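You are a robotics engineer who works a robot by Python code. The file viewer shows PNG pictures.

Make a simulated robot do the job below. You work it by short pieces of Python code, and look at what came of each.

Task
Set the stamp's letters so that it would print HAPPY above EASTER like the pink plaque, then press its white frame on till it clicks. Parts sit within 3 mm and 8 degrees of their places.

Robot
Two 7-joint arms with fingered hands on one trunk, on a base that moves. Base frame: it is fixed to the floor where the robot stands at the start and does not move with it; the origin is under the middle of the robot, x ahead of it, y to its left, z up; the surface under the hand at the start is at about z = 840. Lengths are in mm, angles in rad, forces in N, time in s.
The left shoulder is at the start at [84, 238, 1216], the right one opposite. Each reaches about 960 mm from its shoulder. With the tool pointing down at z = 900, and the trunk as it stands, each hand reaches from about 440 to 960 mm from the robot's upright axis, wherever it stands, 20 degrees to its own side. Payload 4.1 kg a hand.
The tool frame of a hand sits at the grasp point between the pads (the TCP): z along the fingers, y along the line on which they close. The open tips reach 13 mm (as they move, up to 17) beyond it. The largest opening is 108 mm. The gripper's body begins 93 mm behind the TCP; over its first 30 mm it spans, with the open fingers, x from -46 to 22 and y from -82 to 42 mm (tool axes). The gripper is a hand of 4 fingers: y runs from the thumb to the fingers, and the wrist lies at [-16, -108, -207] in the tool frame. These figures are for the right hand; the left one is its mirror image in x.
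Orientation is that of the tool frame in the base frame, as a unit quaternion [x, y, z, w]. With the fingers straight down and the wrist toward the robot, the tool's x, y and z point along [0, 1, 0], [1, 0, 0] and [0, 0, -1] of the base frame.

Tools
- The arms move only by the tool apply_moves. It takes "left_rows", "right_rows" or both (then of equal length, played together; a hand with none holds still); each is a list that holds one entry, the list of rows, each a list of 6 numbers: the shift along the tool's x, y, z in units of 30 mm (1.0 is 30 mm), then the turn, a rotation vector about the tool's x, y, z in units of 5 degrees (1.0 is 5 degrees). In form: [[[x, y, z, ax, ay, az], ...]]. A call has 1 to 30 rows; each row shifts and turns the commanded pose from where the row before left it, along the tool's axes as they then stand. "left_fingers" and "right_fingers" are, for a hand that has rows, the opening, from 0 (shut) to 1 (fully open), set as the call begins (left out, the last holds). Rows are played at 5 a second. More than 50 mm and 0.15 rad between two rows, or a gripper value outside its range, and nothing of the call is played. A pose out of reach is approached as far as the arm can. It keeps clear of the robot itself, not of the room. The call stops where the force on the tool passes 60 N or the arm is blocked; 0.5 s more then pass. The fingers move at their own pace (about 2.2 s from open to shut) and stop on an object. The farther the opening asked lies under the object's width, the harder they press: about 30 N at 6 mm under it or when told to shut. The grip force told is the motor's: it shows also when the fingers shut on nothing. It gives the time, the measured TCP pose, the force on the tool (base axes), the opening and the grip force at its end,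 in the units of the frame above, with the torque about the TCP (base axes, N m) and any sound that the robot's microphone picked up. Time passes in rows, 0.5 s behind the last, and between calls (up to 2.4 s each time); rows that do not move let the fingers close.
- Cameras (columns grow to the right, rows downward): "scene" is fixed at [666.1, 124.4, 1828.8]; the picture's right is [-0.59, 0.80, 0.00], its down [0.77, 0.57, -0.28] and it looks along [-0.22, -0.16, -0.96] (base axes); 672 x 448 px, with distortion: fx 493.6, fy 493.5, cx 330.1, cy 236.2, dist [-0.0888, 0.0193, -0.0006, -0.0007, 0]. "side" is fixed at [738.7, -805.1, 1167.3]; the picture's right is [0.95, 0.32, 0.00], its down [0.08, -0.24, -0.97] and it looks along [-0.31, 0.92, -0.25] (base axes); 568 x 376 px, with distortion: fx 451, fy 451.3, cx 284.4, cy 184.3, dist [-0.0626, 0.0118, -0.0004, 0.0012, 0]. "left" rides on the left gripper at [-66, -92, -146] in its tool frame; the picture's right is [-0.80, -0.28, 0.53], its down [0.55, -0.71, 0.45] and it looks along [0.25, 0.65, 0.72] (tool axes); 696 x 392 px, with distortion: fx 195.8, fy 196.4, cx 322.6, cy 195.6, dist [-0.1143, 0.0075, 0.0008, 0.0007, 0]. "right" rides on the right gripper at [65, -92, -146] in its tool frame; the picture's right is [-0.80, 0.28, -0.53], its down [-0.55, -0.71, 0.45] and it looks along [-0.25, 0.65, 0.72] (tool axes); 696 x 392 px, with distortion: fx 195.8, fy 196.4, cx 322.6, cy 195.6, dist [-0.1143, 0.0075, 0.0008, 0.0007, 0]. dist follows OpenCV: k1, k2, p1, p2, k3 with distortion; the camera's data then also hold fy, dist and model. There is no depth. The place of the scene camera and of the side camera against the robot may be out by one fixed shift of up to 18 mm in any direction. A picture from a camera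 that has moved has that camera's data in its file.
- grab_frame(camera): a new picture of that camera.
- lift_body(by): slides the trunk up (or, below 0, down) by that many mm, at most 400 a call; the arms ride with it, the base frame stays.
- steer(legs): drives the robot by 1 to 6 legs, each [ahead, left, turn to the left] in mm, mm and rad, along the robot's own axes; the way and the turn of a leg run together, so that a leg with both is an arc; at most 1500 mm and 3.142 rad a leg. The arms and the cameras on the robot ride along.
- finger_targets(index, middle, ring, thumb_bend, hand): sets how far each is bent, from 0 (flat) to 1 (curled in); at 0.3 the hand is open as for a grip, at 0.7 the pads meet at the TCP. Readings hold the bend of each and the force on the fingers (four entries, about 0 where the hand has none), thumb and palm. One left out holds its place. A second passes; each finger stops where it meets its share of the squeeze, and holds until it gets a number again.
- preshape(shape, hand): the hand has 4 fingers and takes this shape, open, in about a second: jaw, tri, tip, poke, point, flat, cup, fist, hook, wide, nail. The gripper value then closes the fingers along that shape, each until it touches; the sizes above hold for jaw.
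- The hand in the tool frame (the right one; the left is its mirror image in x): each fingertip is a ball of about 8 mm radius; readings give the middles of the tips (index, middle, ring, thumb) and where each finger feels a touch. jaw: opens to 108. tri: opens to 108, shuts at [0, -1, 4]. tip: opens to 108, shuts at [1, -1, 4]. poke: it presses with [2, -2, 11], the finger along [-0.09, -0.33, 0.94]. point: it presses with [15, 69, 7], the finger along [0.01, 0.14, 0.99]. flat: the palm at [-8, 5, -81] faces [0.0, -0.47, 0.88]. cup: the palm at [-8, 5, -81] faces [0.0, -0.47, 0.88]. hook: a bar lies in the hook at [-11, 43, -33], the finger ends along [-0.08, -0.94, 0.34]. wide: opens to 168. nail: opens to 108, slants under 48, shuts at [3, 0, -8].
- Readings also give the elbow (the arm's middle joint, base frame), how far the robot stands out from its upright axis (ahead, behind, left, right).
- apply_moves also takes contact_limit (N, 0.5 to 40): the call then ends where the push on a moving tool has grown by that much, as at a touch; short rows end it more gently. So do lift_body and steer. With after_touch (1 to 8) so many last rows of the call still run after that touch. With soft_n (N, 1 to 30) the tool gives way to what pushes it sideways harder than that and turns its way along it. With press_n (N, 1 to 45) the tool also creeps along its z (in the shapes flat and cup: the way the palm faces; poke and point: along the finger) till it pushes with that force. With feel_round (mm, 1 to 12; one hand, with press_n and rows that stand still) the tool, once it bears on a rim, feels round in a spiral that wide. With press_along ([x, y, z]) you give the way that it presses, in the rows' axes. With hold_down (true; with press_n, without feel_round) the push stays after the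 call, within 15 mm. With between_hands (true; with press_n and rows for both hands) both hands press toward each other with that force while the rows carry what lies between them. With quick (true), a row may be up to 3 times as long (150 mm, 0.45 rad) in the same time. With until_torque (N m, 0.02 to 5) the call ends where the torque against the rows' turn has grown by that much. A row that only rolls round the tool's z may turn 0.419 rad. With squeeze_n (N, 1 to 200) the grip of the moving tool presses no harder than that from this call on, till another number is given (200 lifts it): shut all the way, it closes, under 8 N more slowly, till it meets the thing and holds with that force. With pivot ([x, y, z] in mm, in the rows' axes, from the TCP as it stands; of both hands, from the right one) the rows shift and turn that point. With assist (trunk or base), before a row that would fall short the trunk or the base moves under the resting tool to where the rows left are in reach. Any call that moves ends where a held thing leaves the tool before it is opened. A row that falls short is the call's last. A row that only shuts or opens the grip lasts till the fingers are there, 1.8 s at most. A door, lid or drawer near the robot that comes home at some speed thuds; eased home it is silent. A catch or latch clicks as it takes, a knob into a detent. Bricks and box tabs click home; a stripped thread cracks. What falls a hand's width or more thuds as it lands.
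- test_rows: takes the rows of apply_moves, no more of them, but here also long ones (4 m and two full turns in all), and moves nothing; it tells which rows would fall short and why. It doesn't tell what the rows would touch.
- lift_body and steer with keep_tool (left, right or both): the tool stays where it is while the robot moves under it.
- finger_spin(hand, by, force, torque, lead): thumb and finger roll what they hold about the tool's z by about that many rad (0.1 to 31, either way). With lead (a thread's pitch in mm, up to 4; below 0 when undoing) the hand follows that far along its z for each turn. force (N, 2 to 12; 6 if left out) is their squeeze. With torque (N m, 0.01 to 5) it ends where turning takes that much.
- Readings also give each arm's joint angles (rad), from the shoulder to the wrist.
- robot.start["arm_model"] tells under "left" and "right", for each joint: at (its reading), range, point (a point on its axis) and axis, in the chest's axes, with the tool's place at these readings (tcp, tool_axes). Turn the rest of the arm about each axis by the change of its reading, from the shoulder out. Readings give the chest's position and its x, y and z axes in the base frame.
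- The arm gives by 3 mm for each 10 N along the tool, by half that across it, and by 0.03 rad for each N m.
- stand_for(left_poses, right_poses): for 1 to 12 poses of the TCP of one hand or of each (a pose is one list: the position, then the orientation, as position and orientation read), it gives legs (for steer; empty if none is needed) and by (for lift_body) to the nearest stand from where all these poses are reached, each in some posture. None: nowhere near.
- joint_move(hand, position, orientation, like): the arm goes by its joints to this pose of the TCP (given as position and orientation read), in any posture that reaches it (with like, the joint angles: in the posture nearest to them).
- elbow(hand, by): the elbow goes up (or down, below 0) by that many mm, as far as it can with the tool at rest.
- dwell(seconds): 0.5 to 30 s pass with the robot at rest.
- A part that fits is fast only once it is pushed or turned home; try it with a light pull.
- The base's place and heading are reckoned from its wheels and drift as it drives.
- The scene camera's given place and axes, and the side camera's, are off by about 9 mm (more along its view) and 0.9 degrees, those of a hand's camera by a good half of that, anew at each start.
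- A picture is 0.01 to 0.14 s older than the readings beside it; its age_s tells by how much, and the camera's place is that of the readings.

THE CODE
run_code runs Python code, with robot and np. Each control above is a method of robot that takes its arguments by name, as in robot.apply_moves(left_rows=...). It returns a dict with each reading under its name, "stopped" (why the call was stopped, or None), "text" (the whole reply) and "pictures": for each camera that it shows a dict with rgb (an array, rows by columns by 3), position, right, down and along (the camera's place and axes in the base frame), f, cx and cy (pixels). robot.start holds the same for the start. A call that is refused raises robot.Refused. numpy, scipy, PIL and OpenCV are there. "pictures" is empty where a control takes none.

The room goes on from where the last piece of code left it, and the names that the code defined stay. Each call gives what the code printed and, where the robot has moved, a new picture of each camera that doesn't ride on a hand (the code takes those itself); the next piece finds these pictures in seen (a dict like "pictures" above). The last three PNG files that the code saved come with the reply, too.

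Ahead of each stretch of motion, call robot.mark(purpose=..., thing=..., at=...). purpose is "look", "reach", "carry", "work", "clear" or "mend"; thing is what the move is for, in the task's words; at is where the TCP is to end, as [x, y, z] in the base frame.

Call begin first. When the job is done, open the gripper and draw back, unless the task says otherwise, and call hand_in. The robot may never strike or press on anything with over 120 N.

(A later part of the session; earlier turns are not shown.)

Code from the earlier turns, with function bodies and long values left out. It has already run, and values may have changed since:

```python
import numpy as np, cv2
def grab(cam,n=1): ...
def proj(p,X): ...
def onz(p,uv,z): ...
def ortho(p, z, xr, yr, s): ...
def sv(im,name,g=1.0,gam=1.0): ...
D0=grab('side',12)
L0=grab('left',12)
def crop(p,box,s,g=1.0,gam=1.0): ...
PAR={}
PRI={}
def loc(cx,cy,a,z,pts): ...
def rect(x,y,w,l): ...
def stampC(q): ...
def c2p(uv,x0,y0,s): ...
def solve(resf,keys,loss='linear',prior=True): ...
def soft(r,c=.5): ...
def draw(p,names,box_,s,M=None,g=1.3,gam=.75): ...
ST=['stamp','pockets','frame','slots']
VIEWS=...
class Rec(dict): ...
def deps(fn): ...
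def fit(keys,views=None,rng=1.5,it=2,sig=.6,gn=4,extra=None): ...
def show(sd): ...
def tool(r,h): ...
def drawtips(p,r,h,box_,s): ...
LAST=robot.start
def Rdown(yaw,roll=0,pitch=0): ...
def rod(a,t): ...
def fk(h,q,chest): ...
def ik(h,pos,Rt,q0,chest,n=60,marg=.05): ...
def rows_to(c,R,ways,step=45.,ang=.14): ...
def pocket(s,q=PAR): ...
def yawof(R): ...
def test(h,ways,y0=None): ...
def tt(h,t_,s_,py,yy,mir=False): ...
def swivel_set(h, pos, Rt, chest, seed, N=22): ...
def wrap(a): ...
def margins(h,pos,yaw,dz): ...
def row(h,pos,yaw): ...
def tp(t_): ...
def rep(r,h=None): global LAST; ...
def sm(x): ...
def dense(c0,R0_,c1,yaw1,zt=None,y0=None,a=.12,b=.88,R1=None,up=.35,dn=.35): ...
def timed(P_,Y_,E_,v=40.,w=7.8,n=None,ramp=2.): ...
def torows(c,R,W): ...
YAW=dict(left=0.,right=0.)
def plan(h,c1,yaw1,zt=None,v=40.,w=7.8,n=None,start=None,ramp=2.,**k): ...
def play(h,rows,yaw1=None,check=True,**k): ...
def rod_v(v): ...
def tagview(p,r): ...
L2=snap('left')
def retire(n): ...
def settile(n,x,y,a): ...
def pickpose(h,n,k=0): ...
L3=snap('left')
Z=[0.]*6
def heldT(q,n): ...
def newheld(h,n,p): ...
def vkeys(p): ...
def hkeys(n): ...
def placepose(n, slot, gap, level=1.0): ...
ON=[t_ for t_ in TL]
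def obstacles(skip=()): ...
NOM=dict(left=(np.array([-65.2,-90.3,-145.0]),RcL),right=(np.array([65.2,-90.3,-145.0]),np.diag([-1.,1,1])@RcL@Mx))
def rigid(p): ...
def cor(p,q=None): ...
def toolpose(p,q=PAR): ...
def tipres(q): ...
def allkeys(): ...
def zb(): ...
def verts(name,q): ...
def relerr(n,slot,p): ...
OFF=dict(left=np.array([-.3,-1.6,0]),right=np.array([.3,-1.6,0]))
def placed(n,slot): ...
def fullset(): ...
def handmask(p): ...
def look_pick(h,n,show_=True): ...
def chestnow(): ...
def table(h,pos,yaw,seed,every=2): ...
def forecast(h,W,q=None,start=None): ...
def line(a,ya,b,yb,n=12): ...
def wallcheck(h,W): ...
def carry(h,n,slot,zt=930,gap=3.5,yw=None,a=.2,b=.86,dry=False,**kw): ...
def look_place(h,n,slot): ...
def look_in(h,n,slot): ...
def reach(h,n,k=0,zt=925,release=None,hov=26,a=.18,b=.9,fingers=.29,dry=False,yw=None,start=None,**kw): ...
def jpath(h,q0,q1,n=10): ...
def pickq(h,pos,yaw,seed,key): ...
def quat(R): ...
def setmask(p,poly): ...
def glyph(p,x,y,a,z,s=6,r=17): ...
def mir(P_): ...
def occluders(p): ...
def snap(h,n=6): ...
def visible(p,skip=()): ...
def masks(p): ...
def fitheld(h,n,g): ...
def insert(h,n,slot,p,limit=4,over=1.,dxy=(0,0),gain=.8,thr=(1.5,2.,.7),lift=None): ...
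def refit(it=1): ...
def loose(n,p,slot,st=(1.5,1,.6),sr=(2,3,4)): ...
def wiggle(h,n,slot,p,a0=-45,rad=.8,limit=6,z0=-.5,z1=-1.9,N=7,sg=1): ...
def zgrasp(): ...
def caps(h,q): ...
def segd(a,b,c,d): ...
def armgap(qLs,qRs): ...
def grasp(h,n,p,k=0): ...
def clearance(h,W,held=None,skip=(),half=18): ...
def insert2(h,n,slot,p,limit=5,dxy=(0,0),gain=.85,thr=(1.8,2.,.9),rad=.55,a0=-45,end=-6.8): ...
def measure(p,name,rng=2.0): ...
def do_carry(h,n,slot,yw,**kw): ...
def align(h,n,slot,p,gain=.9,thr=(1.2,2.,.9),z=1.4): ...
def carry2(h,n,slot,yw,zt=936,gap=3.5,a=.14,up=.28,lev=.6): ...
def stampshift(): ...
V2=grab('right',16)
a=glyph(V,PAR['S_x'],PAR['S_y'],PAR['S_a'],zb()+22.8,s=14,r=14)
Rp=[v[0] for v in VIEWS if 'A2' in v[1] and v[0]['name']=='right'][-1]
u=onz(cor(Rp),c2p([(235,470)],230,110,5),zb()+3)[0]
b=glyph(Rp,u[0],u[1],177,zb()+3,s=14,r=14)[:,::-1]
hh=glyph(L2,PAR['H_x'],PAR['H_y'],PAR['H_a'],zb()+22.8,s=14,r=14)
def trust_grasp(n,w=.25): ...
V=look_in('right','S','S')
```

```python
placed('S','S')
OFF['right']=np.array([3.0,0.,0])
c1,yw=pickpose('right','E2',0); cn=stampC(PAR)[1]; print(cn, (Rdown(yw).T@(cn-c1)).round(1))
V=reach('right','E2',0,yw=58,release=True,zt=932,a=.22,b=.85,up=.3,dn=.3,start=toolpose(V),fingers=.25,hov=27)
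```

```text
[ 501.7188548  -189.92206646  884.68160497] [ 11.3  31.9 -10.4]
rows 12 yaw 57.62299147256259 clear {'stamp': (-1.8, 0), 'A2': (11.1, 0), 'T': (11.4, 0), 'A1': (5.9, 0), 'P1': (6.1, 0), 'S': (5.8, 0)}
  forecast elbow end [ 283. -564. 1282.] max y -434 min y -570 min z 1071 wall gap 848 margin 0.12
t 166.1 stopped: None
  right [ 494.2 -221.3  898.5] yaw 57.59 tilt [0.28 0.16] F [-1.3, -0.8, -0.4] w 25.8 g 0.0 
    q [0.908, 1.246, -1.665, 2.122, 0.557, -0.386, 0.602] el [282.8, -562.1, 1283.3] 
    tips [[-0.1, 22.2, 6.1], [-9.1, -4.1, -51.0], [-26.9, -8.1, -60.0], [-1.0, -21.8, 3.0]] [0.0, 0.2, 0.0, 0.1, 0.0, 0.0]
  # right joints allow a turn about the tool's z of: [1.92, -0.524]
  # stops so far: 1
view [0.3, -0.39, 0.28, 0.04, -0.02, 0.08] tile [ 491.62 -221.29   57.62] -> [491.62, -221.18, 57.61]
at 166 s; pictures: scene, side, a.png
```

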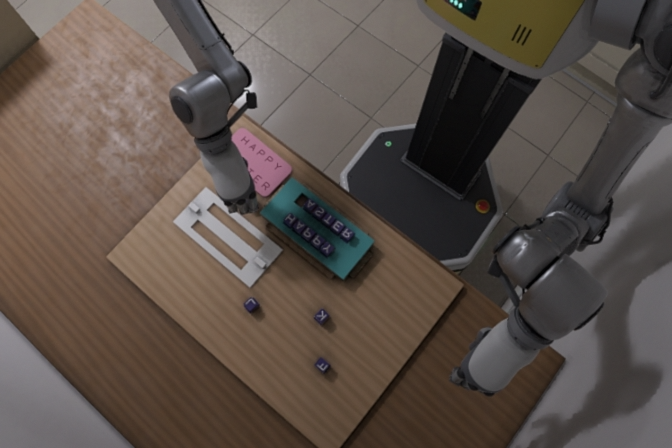

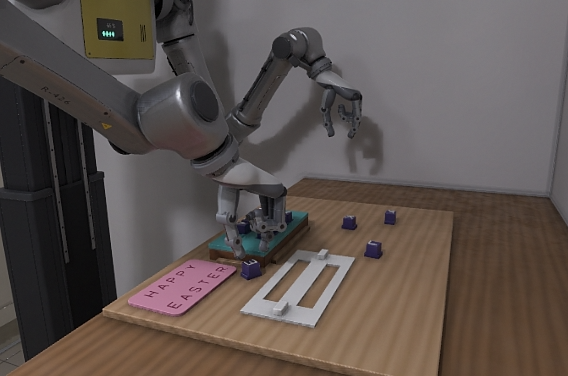

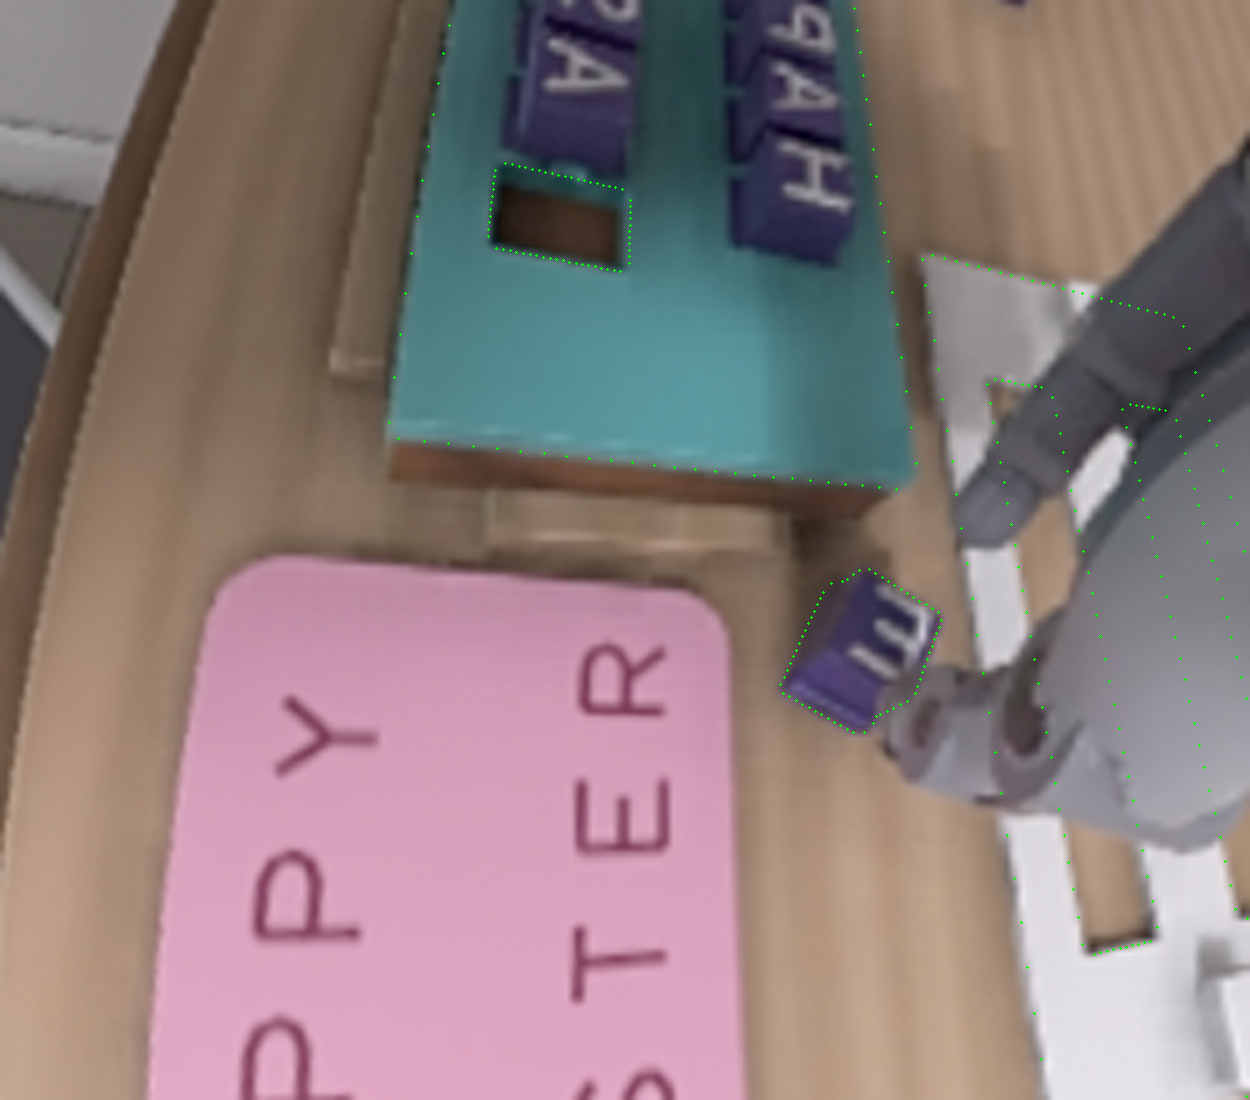

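```python
h,n='right','E2'
c1,yw=pickpose(h,n,0)
rows,W=plan(h,c1,yw,v=6,ramp=1,start=toolpose(V),zt=toolpose(V)[0][2],a=0,b=.4,dn=1.)
r=play(h,rows,yw,contact_limit=4); assert r['stopped'] is None
r=play(h,[Z],check=False,fingers=0.,squeeze_n=14); assert 12<r[h+'_gripper_width']<23
g=snap(h); g['full']=fullset(); masks(g); fit(vkeys(g),[(g,ST)],rng=2,it=2)
sv(fitheld(h,n,g),'b.png')
c1,R1_=placepose(n,'E_1',3.5,level=.6); st=toolpose(g)
W=plan(h,c1+[0,0,19],-3,zt=930,a=.25,b=.98,up=.4,dn=.3,start=st,R1=R1_)[1]+[(c1+[0,0,z],R1_) for z in(12,4,0,-9)]
print(clearance(h,W[:-1],True,[n],10)); wallcheck(h,W); print(robot.test_rows(right_rows=[torows(*st,W)])['text'])
```

```text
t 167.7 stopped: None
  right [ 495.7 -222.6  874.2] yaw 57.59 tilt [-0.11  0.03] F [-0.4, -1.0, -0.5] w 25.8 g 0.0 
    q [0.845, 1.208, -1.639, 2.063, 0.511, -0.363, 0.6] el [279.1, -558.1, 1262.4] 
    tips [[-0.1, 22.2, 6.1], [-9.1, -4.1, -51.0], [-26.9, -8.1, -60.0], [-1.0, -21.8, 3.0]] [0.1, 0.0, 0.0, 0.0, 0.0, 0.0]
  # right joints allow a turn about the tool's z of: [1.92, -0.524]
  # stops so far: 1
t 169.0 stopped: None
  right [ 495.8 -222.8  874.3] yaw 57.59 tilt [-0.11  0.03] F [-0.9, 0.3, 0.5] w 17.2 g 13.8 
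    q [0.843, 1.208, -1.639, 2.063, 0.511, -0.363, 0.6] el [277.2, -559.2, 1262.7] 
    tips [[0.7, 14.0, 3.9], [-8.4, -4.4, -57.4], [-26.6, -6.7, -65.6], [-0.6, -16.4, 2.8]] [11.7, 0.1, 0.0, 0.1, 11.7, 0.0]
  # right_touch: [[0.6, 9.9, 4.0], -, -, [0.0, -11.0, 2.6]]
  # right joints allow a turn about the tool's z of: [1.92, -0.524]
  # stops so far: 1
prior [3.75, -0.0, 16.45, 0.22, -0.09, 0.06] y from tips -0.4
hE2_t0 3.69 ± 0.21 | hE2_t1 -0.06 ± 0.39 | hE2_t2 16.39 ± 0.38 | hE2_r0 1.26 ± 1.82 | hE2_r1 0.18 ± 0.83 | hE2_r2 -1.75 ± 0.99 | 
n 43 rms 0.33
{'stamp': (3.4, 13), 'A2': (3.9, 13), 'H': (14.6, 13)}
  forecast elbow end [ 252. -481. 1089.] max y -481 min y -572 min z 1089 wall gap 896 margin 0.10
every row is in reach
right fingertips at the last pose, as now bent (base frame): [[444.0, -142.0, 890.0], [424.0, -150.0, 951.0], [420.0, -168.0, 960.0], [413.0, -140.0, 890.0]]
at 169 s; pictures: scene, side, b.png
```

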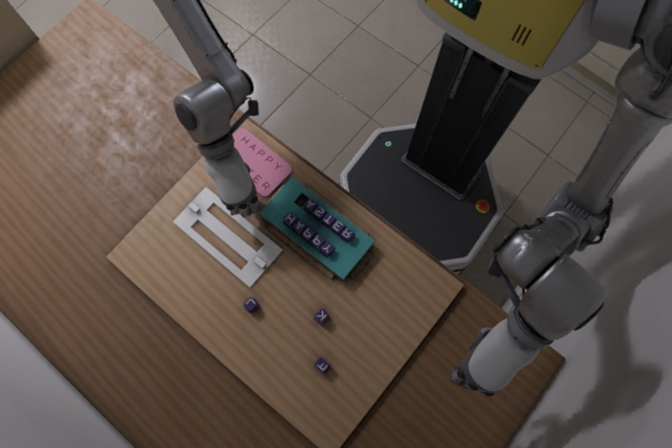

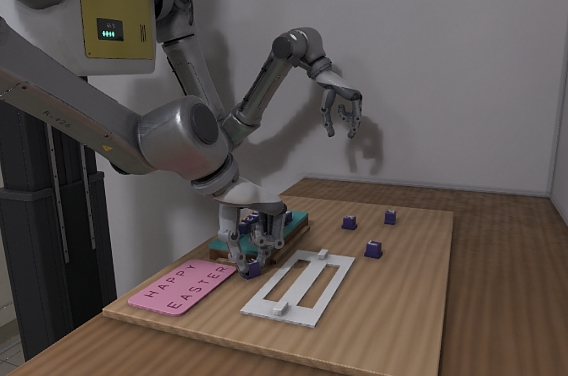

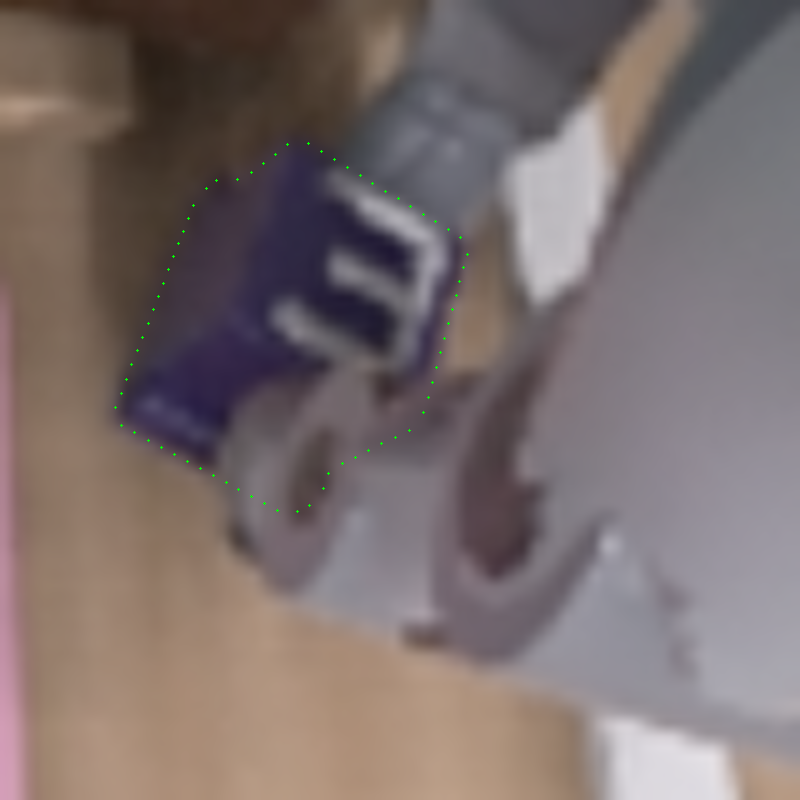

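```python
robot.mark(purpose='carry',thing='letter E',at=(c1-[0,0,9.5]).tolist())
play('right',torows(*st,W[:-1]),-3); ON.remove('E2')
V=look_place('right','E2','E_1')
```

```text
t 173.0 stopped: None
  right [ 430.5 -141.7  902.1] yaw -4.05 tilt [-0.81  0.03] F [0.3, -0.1, -0.7] w 17.1 g 14.5 
    q [0.497, 0.81, -1.4, 2.339, -0.061, -1.62, 1.646] el [249.3, -483.5, 1097.0] 
    tips [[0.7, 14.0, 3.9], [-9.2, -2.6, -63.7], [-27.7, -3.9, -70.5], [-0.6, -16.4, 2.8]] [11.9, 0.0, 0.0, 0.0, 12.0, 0.0]
  # right_touch: [[1.1, 10.0, 3.7], -, -, [0.6, -10.6, 3.3]]
  # right joints allow a turn about the tool's z of: [0.349, -1.92]
  # stops so far: 1
view [-0.58, -0.29, 1.14, -0.02, -0.07, 0.04] [np.float64(0.14), np.float64(0.21), np.float64(0.27), np.float64(0.11), np.float64(0.09), np.float64(0.07)]
hE2_t0 3.36 ± 0.37 | hE2_t1 -0.12 ± 0.31 | hE2_t2 16.45 ± 0.33 | hE2_r0 0.74 ± 1.3 | hE2_r1 -0.12 ± 1.38 | hE2_r2 -2.08 ± 1.24 | 
rel (array([-0.22,  0.2 ,  2.74]), array([-0.17, -0.12,  0.53]))
at 173 s; pictures: scene, side, a.png
```

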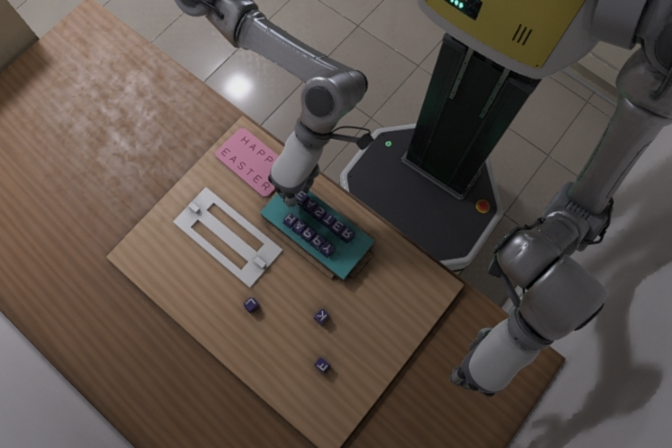

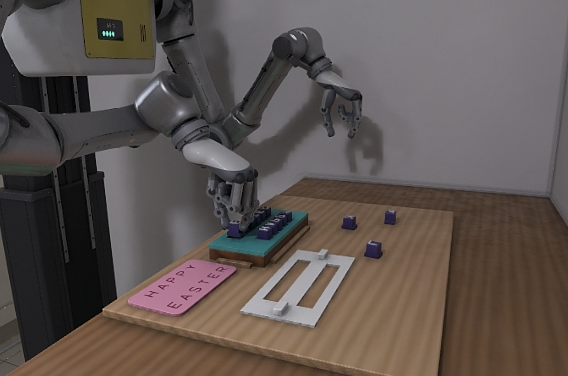

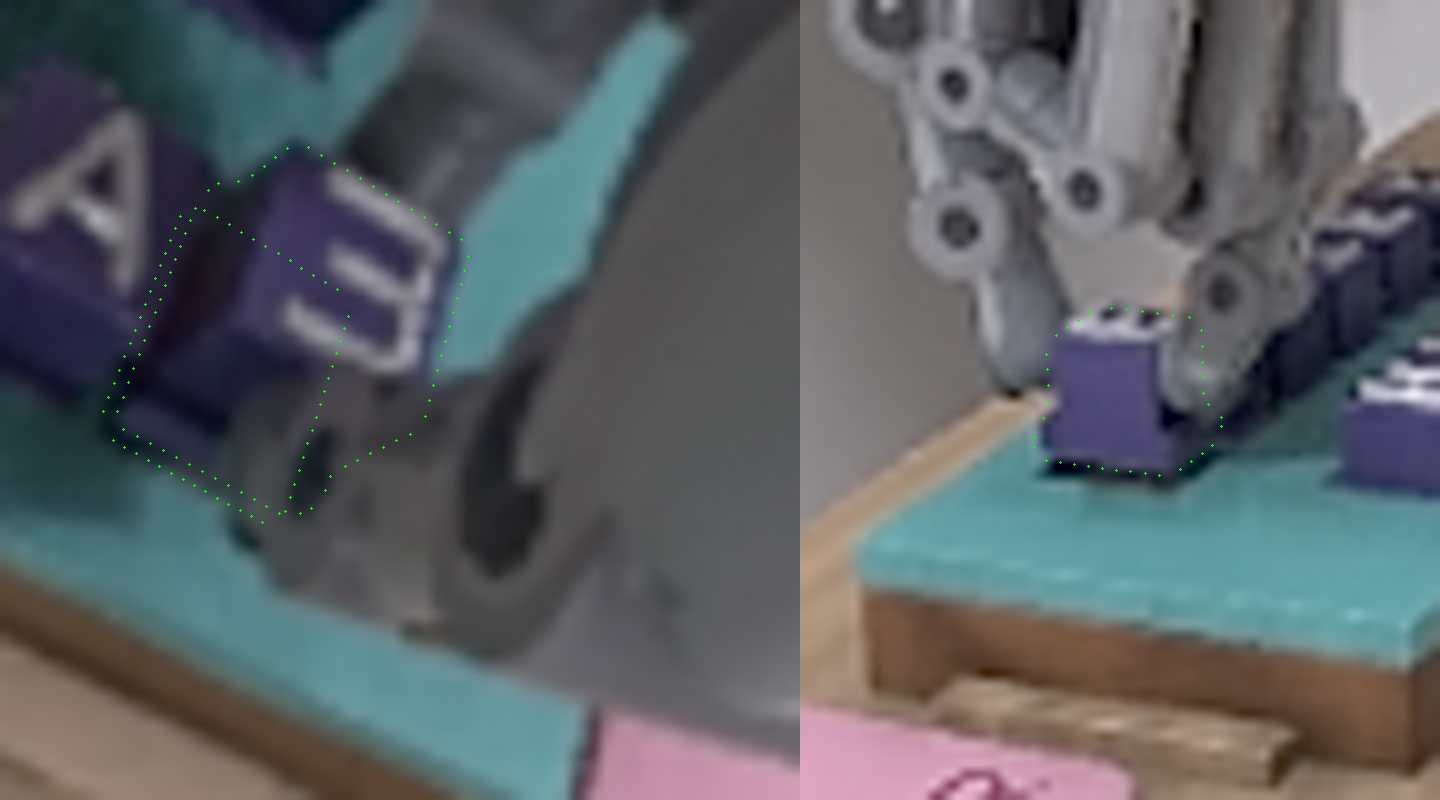

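```python
trust_grasp('E2',.6); print(relerr('E2','E_1',V))
r=insert2('right','E2','E_1',V,end=-6.5,rad=.45); V=look_in('right','E2','E_1')
```

```text
(array([-0.19,  0.33,  2.76]), array([-0.04,  0.09,  0.4 ]))
t 175.6 stopped: None
  right [ 429.8 -142.   893. ] yaw -4.13 tilt [-0.81  0.03] F [-0.9, 0.0, 0.5] w 17.0 g 13.8 
    q [0.485, 0.806, -1.405, 2.316, -0.077, -1.597, 1.648] el [247.8, -480.9, 1096.5] 
    tips [[0.7, 14.0, 3.9], [-9.2, -2.6, -63.7], [-27.7, -3.9, -70.5], [-0.6, -16.4, 2.8]] [12.0, 0.0, 0.1, 0.0, 12.1, 0.1]
  # right_touch: [[0.8, 9.6, 3.8], -, -, [-0.6, -11.0, 3.4]]
  # right joints allow a turn about the tool's z of: [0.524, -2.094]
  # stops so far: 1
rel (array([-0.58, -0.02, -6.39]), array([-0.09,  0.16,  0.4 ]))
at 176 s; pictures: scene, side, a.png
```

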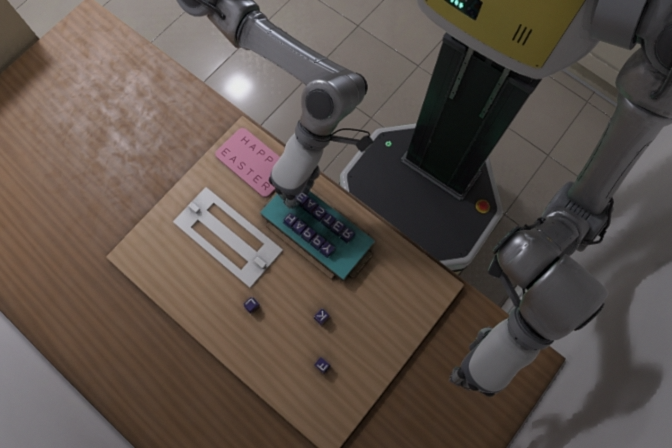

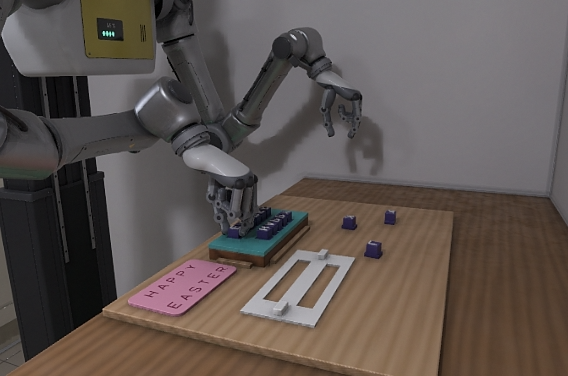

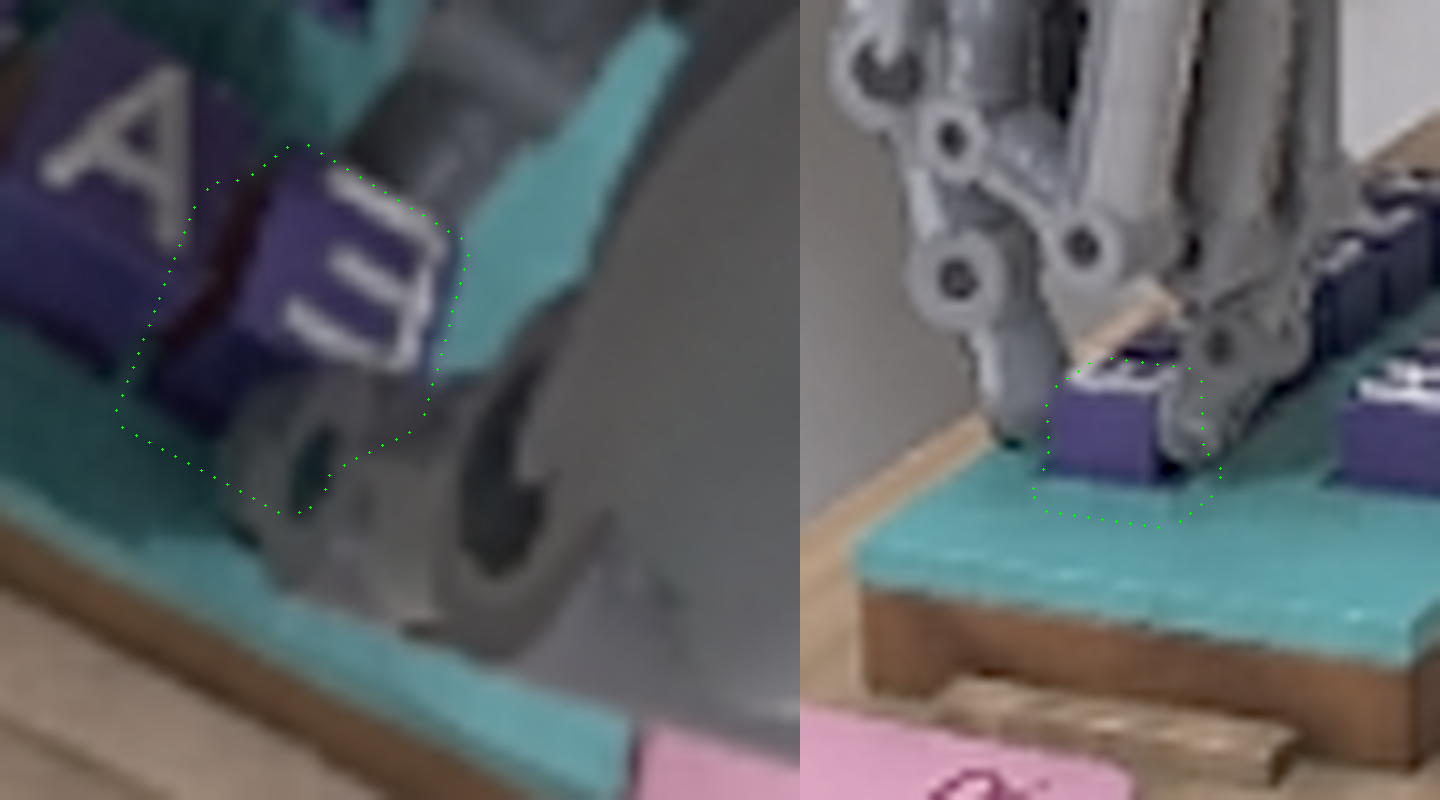

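```python
def knobtop(q,s): return loc(q['fx'],q['fy'],q['fa'],q['fz']+q['kh'],rect(0,s*q['ky'],q['kw'],q['kl']))
VP2=[v[0] for v in VIEWS if 'P2' in v[1] and v[0]['name']=='right'][-1]
kobs=[(VP2,-1,c2p([(517,437),(497,562),(433,553),(455,429)],130,110,5)),
      (D0,-1,c2p([(838,965),(775,1030),(700,1020),(775,953)],195,195,9)),
      (D0,1,c2p([(1200,492),(1155,545),(1100,540),(1145,485)],195,195,9)),
      (L0,1,c2p([(942,510),(1015,468),(985,446),(928,481)],410,60,5))]
def kres(q): return np.concatenate([(proj(cor(p,q),knobtop(q,s))-uv).ravel()/.5 for p,s,uv in kobs[:3]])
r_,sd=solve(kres,['ky','kl','kw','kh']); show(sd); print((kres(PAR)*.5).round(1))
def drawk(p,s,rad=24,sc=10):
    pc=cor(p); u=proj(pc,knobtop(PAR,s).mean(0)).round().astype(int); bx=(u[0]-rad,u[1]-rad,u[0]+rad,u[1]+rad)
    im=crop(p,bx,sc,1.0,1.6).astype(np.uint8).copy()
    T=knobtop(PAR,s)
    for X in np.r_[T,T-[0,0,PAR['kh']]]:
        cv2.circle(im,tuple(((proj(pc,X)-bx[:2]+.5)*sc-.5).round().astype(int).tolist()),2,(255,0,0),-1)
    return im
sv(np.vstack([np.hstack([drawk(VP2,-1),drawk(D0,-1),drawk(D0,1)]),np.hstack([drawk(L3,1),drawk(L2,1),drawk(L0,1)])]),'a.png')
show({k:0 for k in('fx','fy','fa','fz','fL','fW','gl','gw','gr','sL','sW','pr','tl','zb')})
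```

```text
ky 92.24 ± 0.25 | kl 24.15 ± 0.42 | kw 10.63 ± 0.33 | kh 9.04 ± 0.28 | 
[ 0.   0.2 -0.1 -0.4 -0.1 -0.6  0.5 -0.6 -0.2 -0.4 -0.3  1.4  0.1  0.9
 -0.9 -0.5  0.   0.1  0.8 -0.3  0.6 -0.6 -0.   0.1]
fx 575.45 ± 0 | fy -220.54 ± 0 | fa -2.88 ± 0 | fz 861.93 ± 0 | fL 215.63 ± 0 | fW 100.07 ± 0 | gl 141.37 ± 0 | gw 22.18 ± 0 | gr 24.02 ± 0 | sL 215.21 ± 0 | sW 99.83 ± 0 | pr 24.01 ± 0 | tl 19.39 ± 0 | zb 858.52 ± 0 |
at 176 s; pictures: a.png
```

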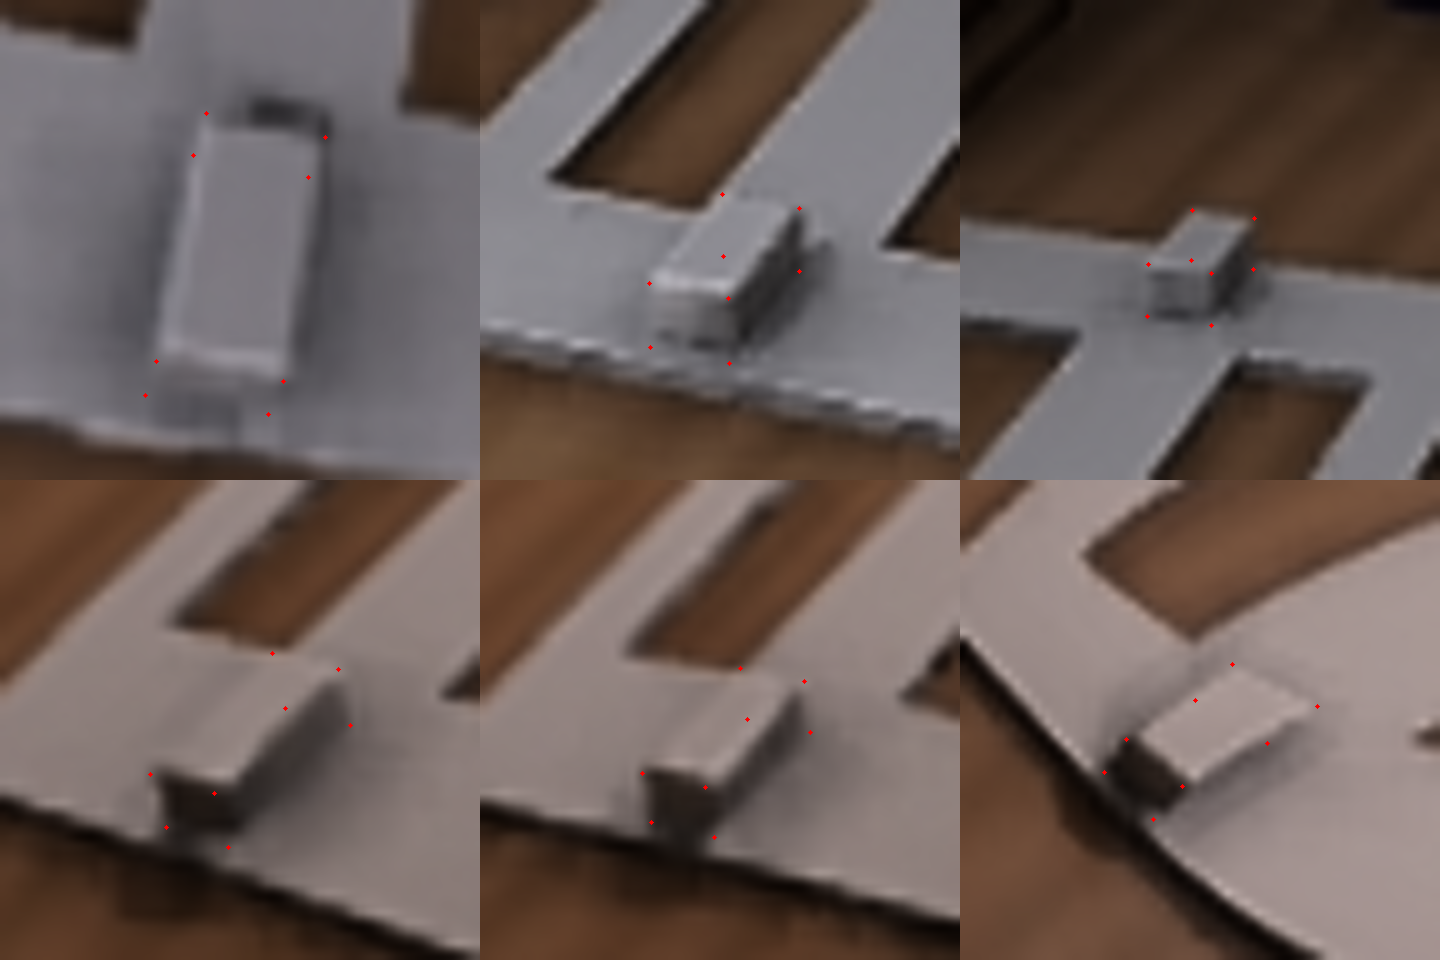

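```python
s=grab('scene',10)
im=ortho(cor(s),PAR['sz']+15.5,(395,520),(-200,40),6)
sv(im[:,::-1],'a.png',1.5,.8)
ROLL=12.
def Rk(h,a): return Rdown(a)@rod(np.array([0,1.,0]),np.radians(ROLL if h=='right' else -ROLL))
for h in('left','right'): print(h,(Rk(h,0)@NOM[h][0]).round(0))
def knobpose(h,cx,cy,a,ztop,dz):
    s_=1 if h=='left' else -1; R=Rk(h,a)
    P_=loc(cx,cy,a,ztop+dz,[0,s_*PAR['ky']])   # contact middle
    return P_-R@np.array([-.2*s_,-.8,3.3]),R
def plan2(tg,zt,n=None,starts=None,kw={}):
    D={}
    for h in tg:
        c,R=starts[h] if starts and h in starts else tool(LAST,h); c1,R1=tg[h]
        D[h]=(c,R,dense(c,R,c1,yawof(R1),zt[h],0,R1=R1,**kw.get(h,{})))
    n=n or max(len(timed(*d[2])) for d in D.values())
    W={h:timed(*D[h][2],n=n) for h in D}
    return {h:torows(D[h][0],D[h][1],W[h]) for h in D},W
tg={h:knobpose(h,PAR['fx'],PAR['fy'],PAR['fa'],PAR['fz'],6+26) for h in('left','right')}; print({h:tg[h][0].round(1) for h in tg})
rows2,W2=plan2(tg,dict(left=1000,right=930),starts=dict(right=toolpose(V)),kw=dict(left=dict(a=0,b=.92,dn=.8),right=dict(a=.18,b=.9,up=.3,dn=.3)))
placed('E2','E_1')
Q={}
for h in W2: print(h,len(W2[h]),clearance(h,W2[h],half=15)); wallcheck(h,W2[h]); Q[h]=forecast(h,W2[h])[1]
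print(armgap(Q['left'],Q['right']))
tp2={h:knobpose(h,PAR['sx'],PAR['sy'],PAR['sa'],PAR['sz']+3.4,6) for h in tg}
Q2={}
for h in tg:
    Wc=[(tg[h][0]+[0,0,dz],tg[h][1]) for dz in(-13,-26,0,25)]+[(tg[h][0]+[0,0,25]+(tp2[h][0]-tg[h][0])*[1,1,0]*k/8,tg[h][1]) for k in range(1,9)]+[tp2[h]]
    e,Q2[h]=forecast(h,Wc,Q[h][-1]); print(h,e[[1,-2,-1]].round(0).tolist(),Q2[h][-1].round(2)); W2[h+'c']=Wc
print(armgap(Q2['left'],Q2['right']))
print(robot.test_rows(left_rows=[rows2['left']+torows(*W2['left'][-1],W2['leftc'])],right_rows=[rows2['right']+torows(*W2['right'][-1],W2['rightc'])])['text'])
```

```text
left [-90. -34. 155.]
right [-90.  34. 155.]
{'left': array([ 580.9, -127.6,  897.1]), 'right': array([ 571.6, -313.6,  897.1])}
left 13 {}
  forecast elbow end [207. 111. 995.] max y 305 min y 111 min z 968 wall gap 114 margin 0.13
right 13 {'stamp': (-1.5, 0), 'A2': (12.9, 0), 'H': (9.5, 0), 'E2': (3.7, 0)}
  forecast elbow end [ 217. -576. 1209.] max y -482 min y -580 min z 1092 wall gap 897 margin 0.10
(68, 12, 'cam', 'cam')
left [[202.0, 115.0, 991.0], [89.0, 193.0, 952.0], [78.0, 199.0, 951.0]] [-0.06 -0.05 -0.68  2.09 -0.28 -1.43  0.61]
right [[216.0, -569.0, 1190.0], [216.0, -540.0, 1136.0], [209.0, -536.0, 1127.0]] [ 0.38  0.99 -1.24  2.31 -0.01 -1.2   1.66]
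(68, 2, 'cam', 'cam')
every row is in reach
left fingertips at the last pose, as now bent (base frame): [[485.0, 11.0, 894.0], [458.0, 32.0, 946.0], [455.0, 52.0, 951.0], [438.0, 15.0, 894.0]]
right fingertips at the last pose, as now bent (base frame): [[468.0, -172.0, 892.0], [451.0, -195.0, 956.0], [448.0, -214.0, 960.0], [437.0, -172.0, 893.0]]
at 176 s; pictures: scene, side, a.png
```

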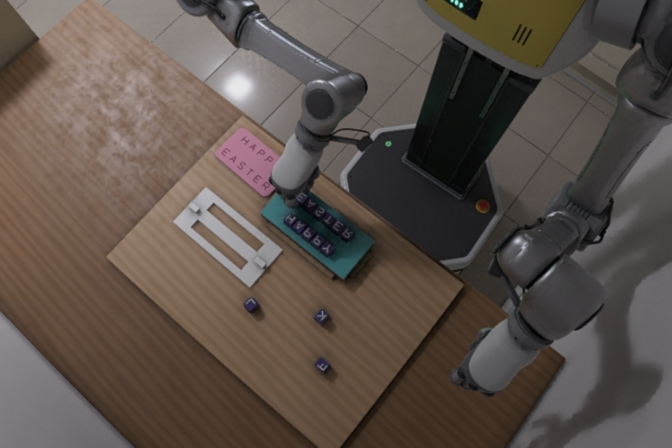

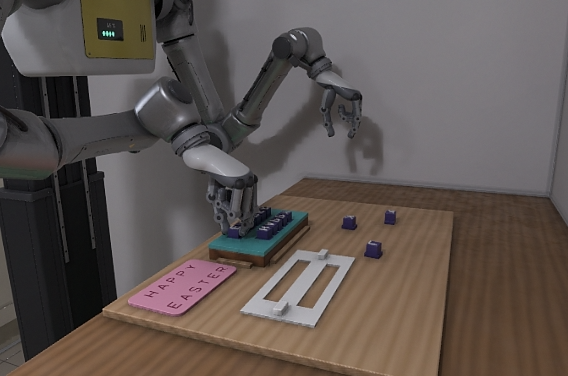

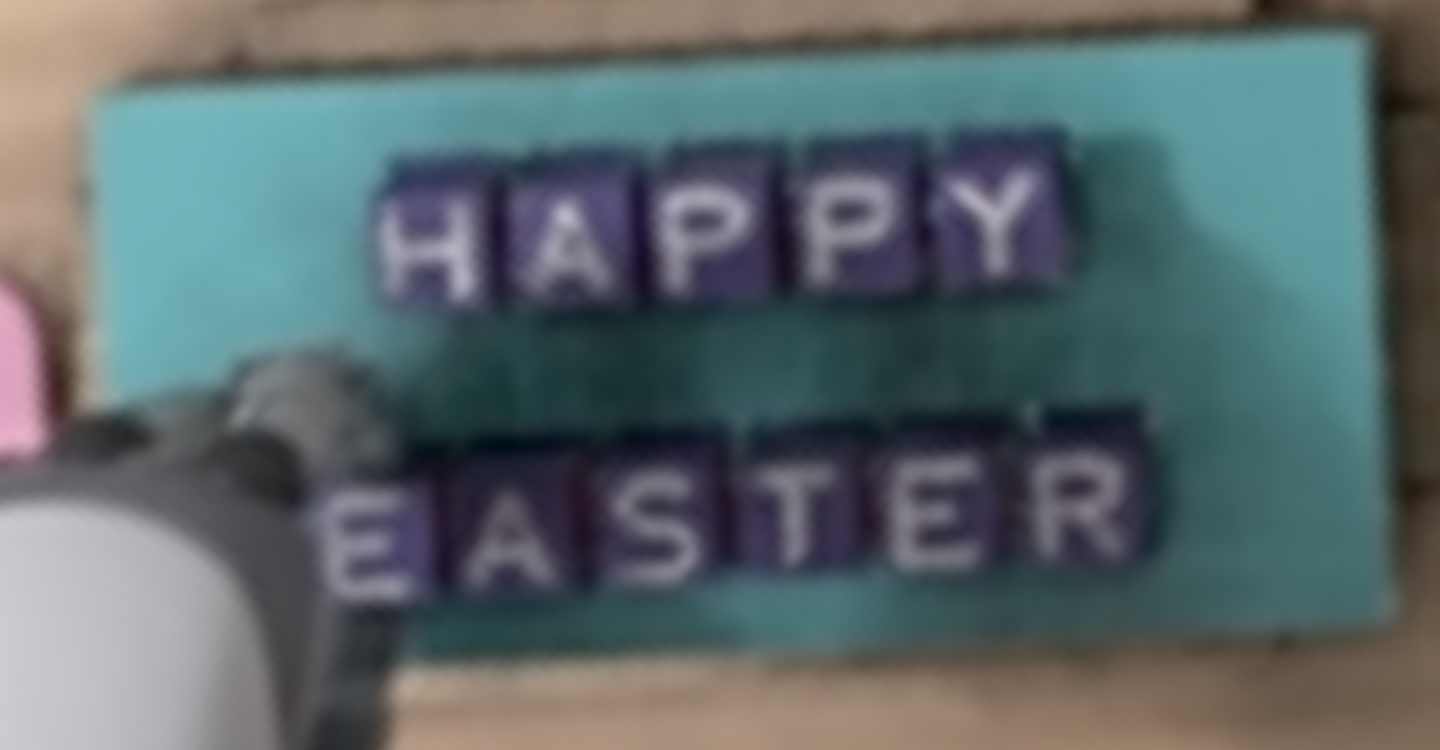

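```python
def play2(rows,check=True,**k):
    if check:
        t_=robot.test_rows(left_rows=[rows['left']],right_rows=[rows['right']])['text']
        if not t_.startswith('every row'): print('NOT PLAYED',t_); raise RuntimeError('short')
    r=rep(robot.apply_moves(left_rows=[rows['left']],right_rows=[rows['right']],**k)); print(r['stands out']); return r
robot.mark(purpose='reach',thing='white frame',at=(tg['right'][0]-[0,0,26]).tolist())
r=play2({h:[Z]+rows2[h] for h in rows2},left_fingers=.2,right_fingers=.25)
YAW.update(left=-3,right=-3)
VL=snap('left',8); VR=snap('right',8)
for p in(VL,VR):
    p['full']=fullset(); M,sd=fit(vkeys(p),[(p,['frame','slots','stamp']+visible(p))],rng=2.5,it=3); print([round(PAR[k],2) for k in vkeys(p)])
sv(np.vstack([draw(VL,['frame','slots','stamp'],(230,130,600,392),3.6,g=1.1),draw(VR,['frame','slots','stamp'],(45,130,415,392),3.6,g=1.1)]),'a.png')
```

```text
t 180.4 stopped: None
  left [ 581.2 -126.8  897.8] yaw -2.91 tilt [ -0.23 -12.09] F [-0.7, -0.5, 0.1] w 20.2 g 0.0 
    q [0.63, 0.117, -1.079, 1.607, 0.047, -1.347, 1.335] el [312.3, 230.7, 1038.0] 
    tips [[-0.2, 18.0, 4.0], [10.5, -4.0, -51.1], [27.7, -8.0, -59.2], [0.9, -19.3, 3.0]] [0.1, 0.0, 0.1, 0.0, 0.1, 0.0]
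  right [ 571.8 -313.2  896.4] yaw -3.26 tilt [1.000e-02 1.186e+01] F [-0.1, 0.4, -0.2] w 28.1 g 0.0 
    q [0.487, 1.199, -1.133, 1.988, 0.309, -0.744, 1.494] el [216.3, -573.4, 1211.2] 
    tips [[-0.1, 21.2, 3.6], [-10.3, -3.7, -50.9], [-26.1, -7.6, -60.1], [-0.9, -21.8, 3.4]] [0.0, 0.1, 0.1, 0.0, 0.0, 0.0]
  # left joints allow a turn about the tool's z of: [1.222, -0.698]
  # right joints allow a turn about the tool's z of: [2.094, -6.283]
  # stops so far: 1
[628.0, 289.0, 312.0, 649.0]
[-0.12, -1.41, 0.06, 0.11, 0.03, -0.03]
[-0.25, -0.39, 0.31, -0.0, 0.03, 0.03]
at 180 s; pictures: scene, side, a.png
```

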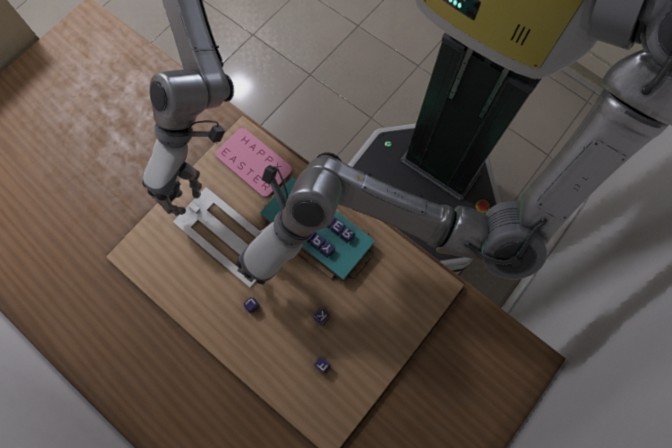

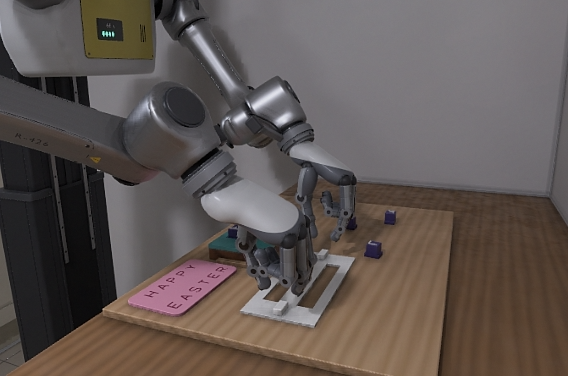

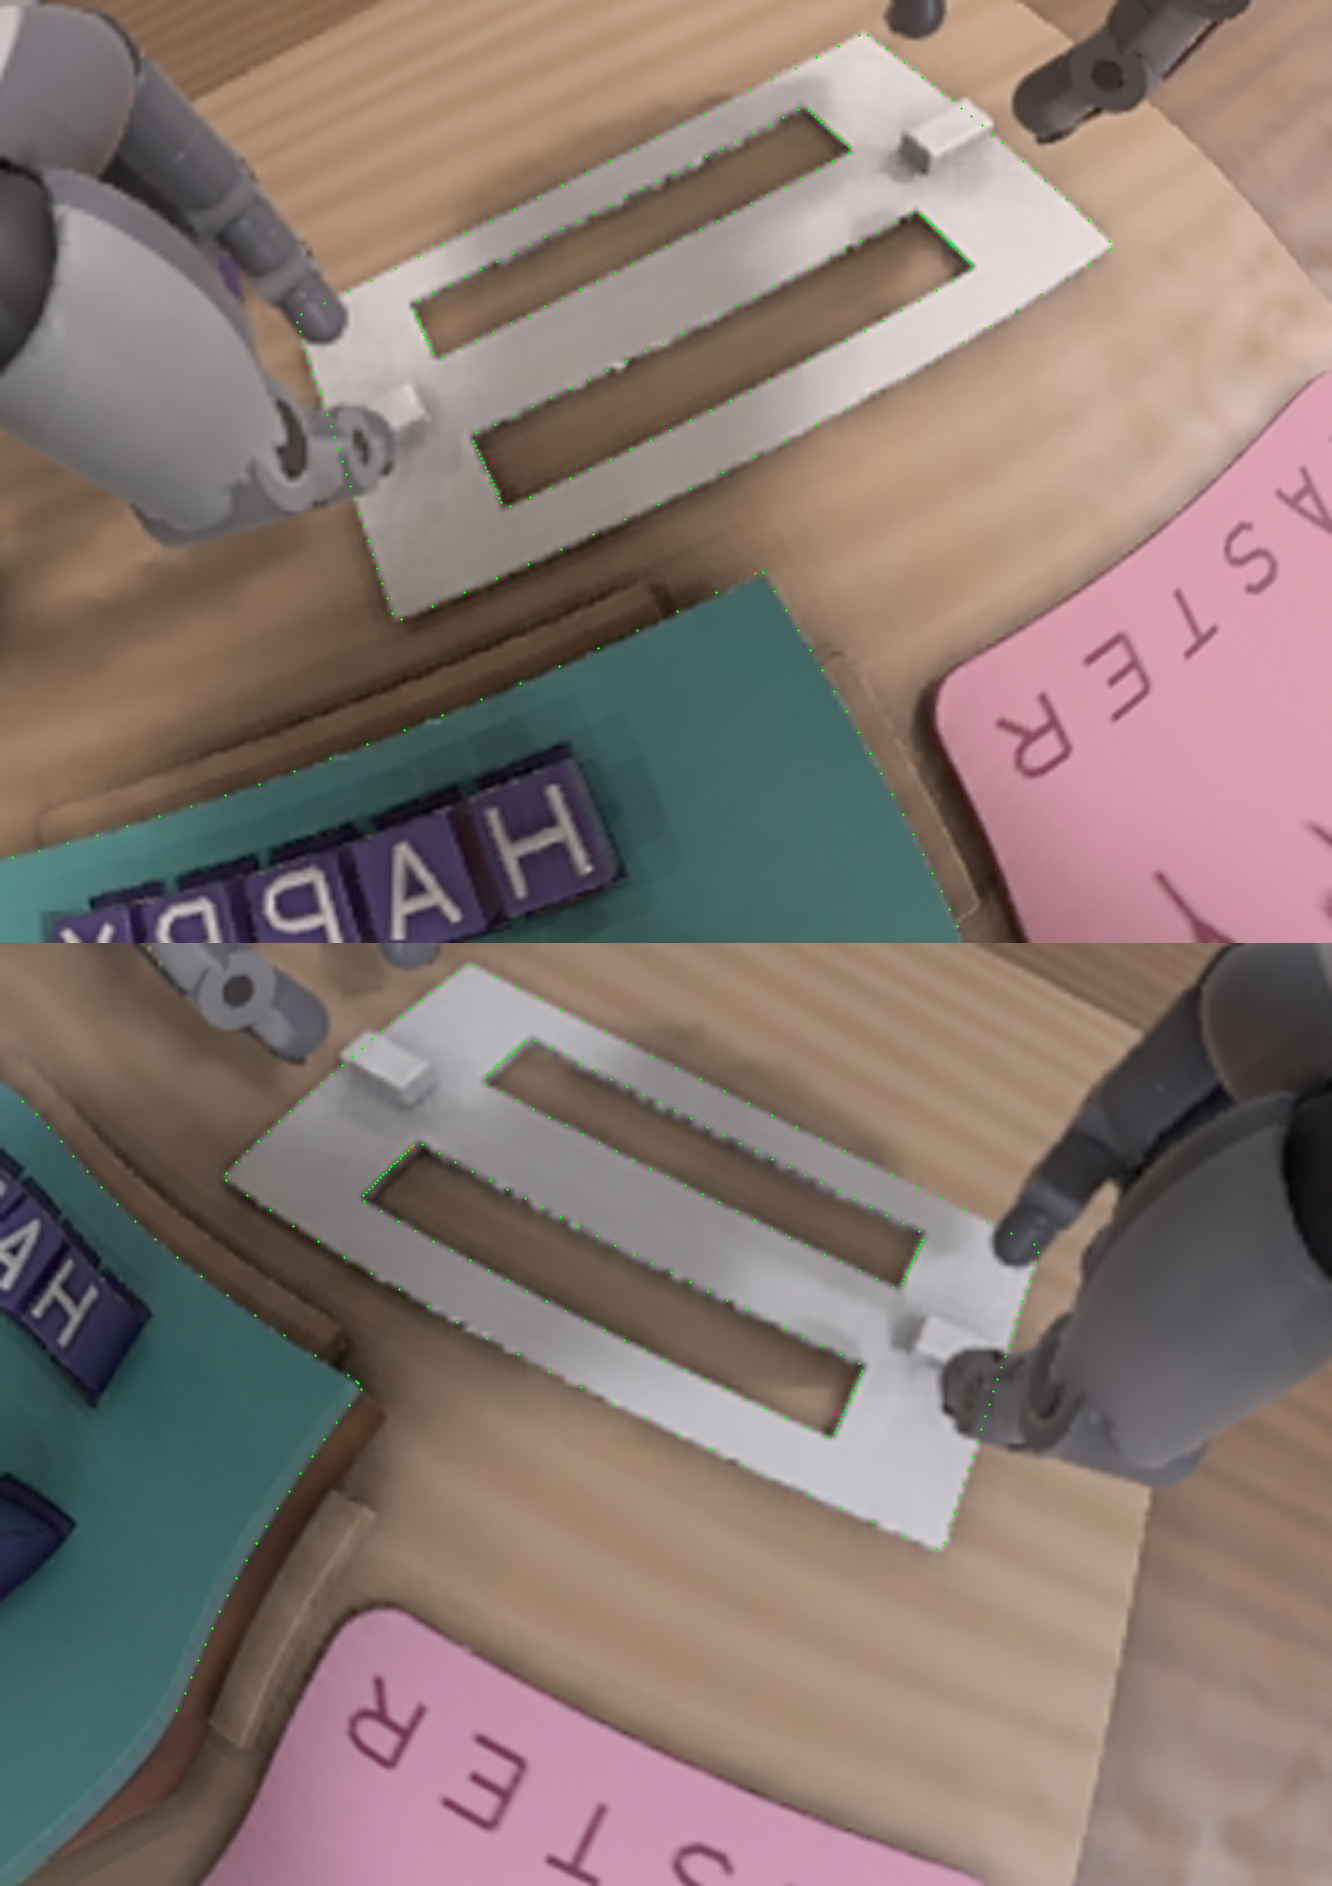

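```python
h='left'
Wc=W2['leftc']; e,qs=forecast(h,Wc); print(e.round(0).tolist()); wallcheck(h,Wc)
print('at the stamp'); L_=swivel_set(h,tp2[h][0],tp2[h][1],chestnow(),qs[-1],N=6); L_.sort(key=lambda a:a[1][1])
for q,el in L_: print(el.round(0),q.round(2))
```

```text
[[315.0, 229.0, 1028.0], [312.0, 229.0, 1026.0], [319.0, 229.0, 1031.0], [326.0, 228.0, 1036.0], [316.0, 246.0, 1029.0], [306.0, 263.0, 1022.0], [294.0, 280.0, 1016.0], [282.0, 297.0, 1011.0], [270.0, 314.0, 1008.0], [257.0, 332.0, 1005.0], [243.0, 349.0, 1003.0], [228.0, 366.0, 1003.0], [217.0, 368.0, 999.0]]
  forecast elbow end [217. 368. 999.] max y 368 min y 228 min z 999 wall gap 49 margin 0.30
at the stamp
[113. 258. 951.] [ 0.04  0.11 -0.79  2.11 -0.21 -1.46  0.82]
[132. 284. 955.] [ 0.09  0.18 -0.85  2.12 -0.18 -1.47  0.92]
[152. 309. 963.] [ 0.14  0.25 -0.91  2.13 -0.15 -1.48  1.02]
[173. 331. 972.] [ 0.2   0.32 -0.97  2.14 -0.12 -1.48  1.12]
[195. 351. 985.] [ 0.26  0.38 -1.04  2.14 -0.09 -1.48  1.22]
[217. 368. 999.] [ 0.32  0.44 -1.11  2.15 -0.07 -1.48  1.32]
[217. 368. 999.] [ 0.32  0.44 -1.11  2.15 -0.07 -1.48  1.32]
[ 240.  383. 1015.] [ 0.39  0.49 -1.18  2.16 -0.04 -1.47  1.42]
[ 262.  395. 1033.] [ 0.46  0.54 -1.25  2.17 -0.02 -1.46  1.51]
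[ 284.  404. 1052.] [ 0.53  0.57 -1.33  2.17  0.   -1.45  1.61]
[ 306.  410. 1072.] [ 0.61  0.61 -1.41  2.18  0.02 -1.44  1.7 ]
[ 327.  413. 1093.] [ 0.69  0.63 -1.49  2.18  0.04 -1.42  1.79]
at 180 s; pictures: none, as the robot has not moved
```

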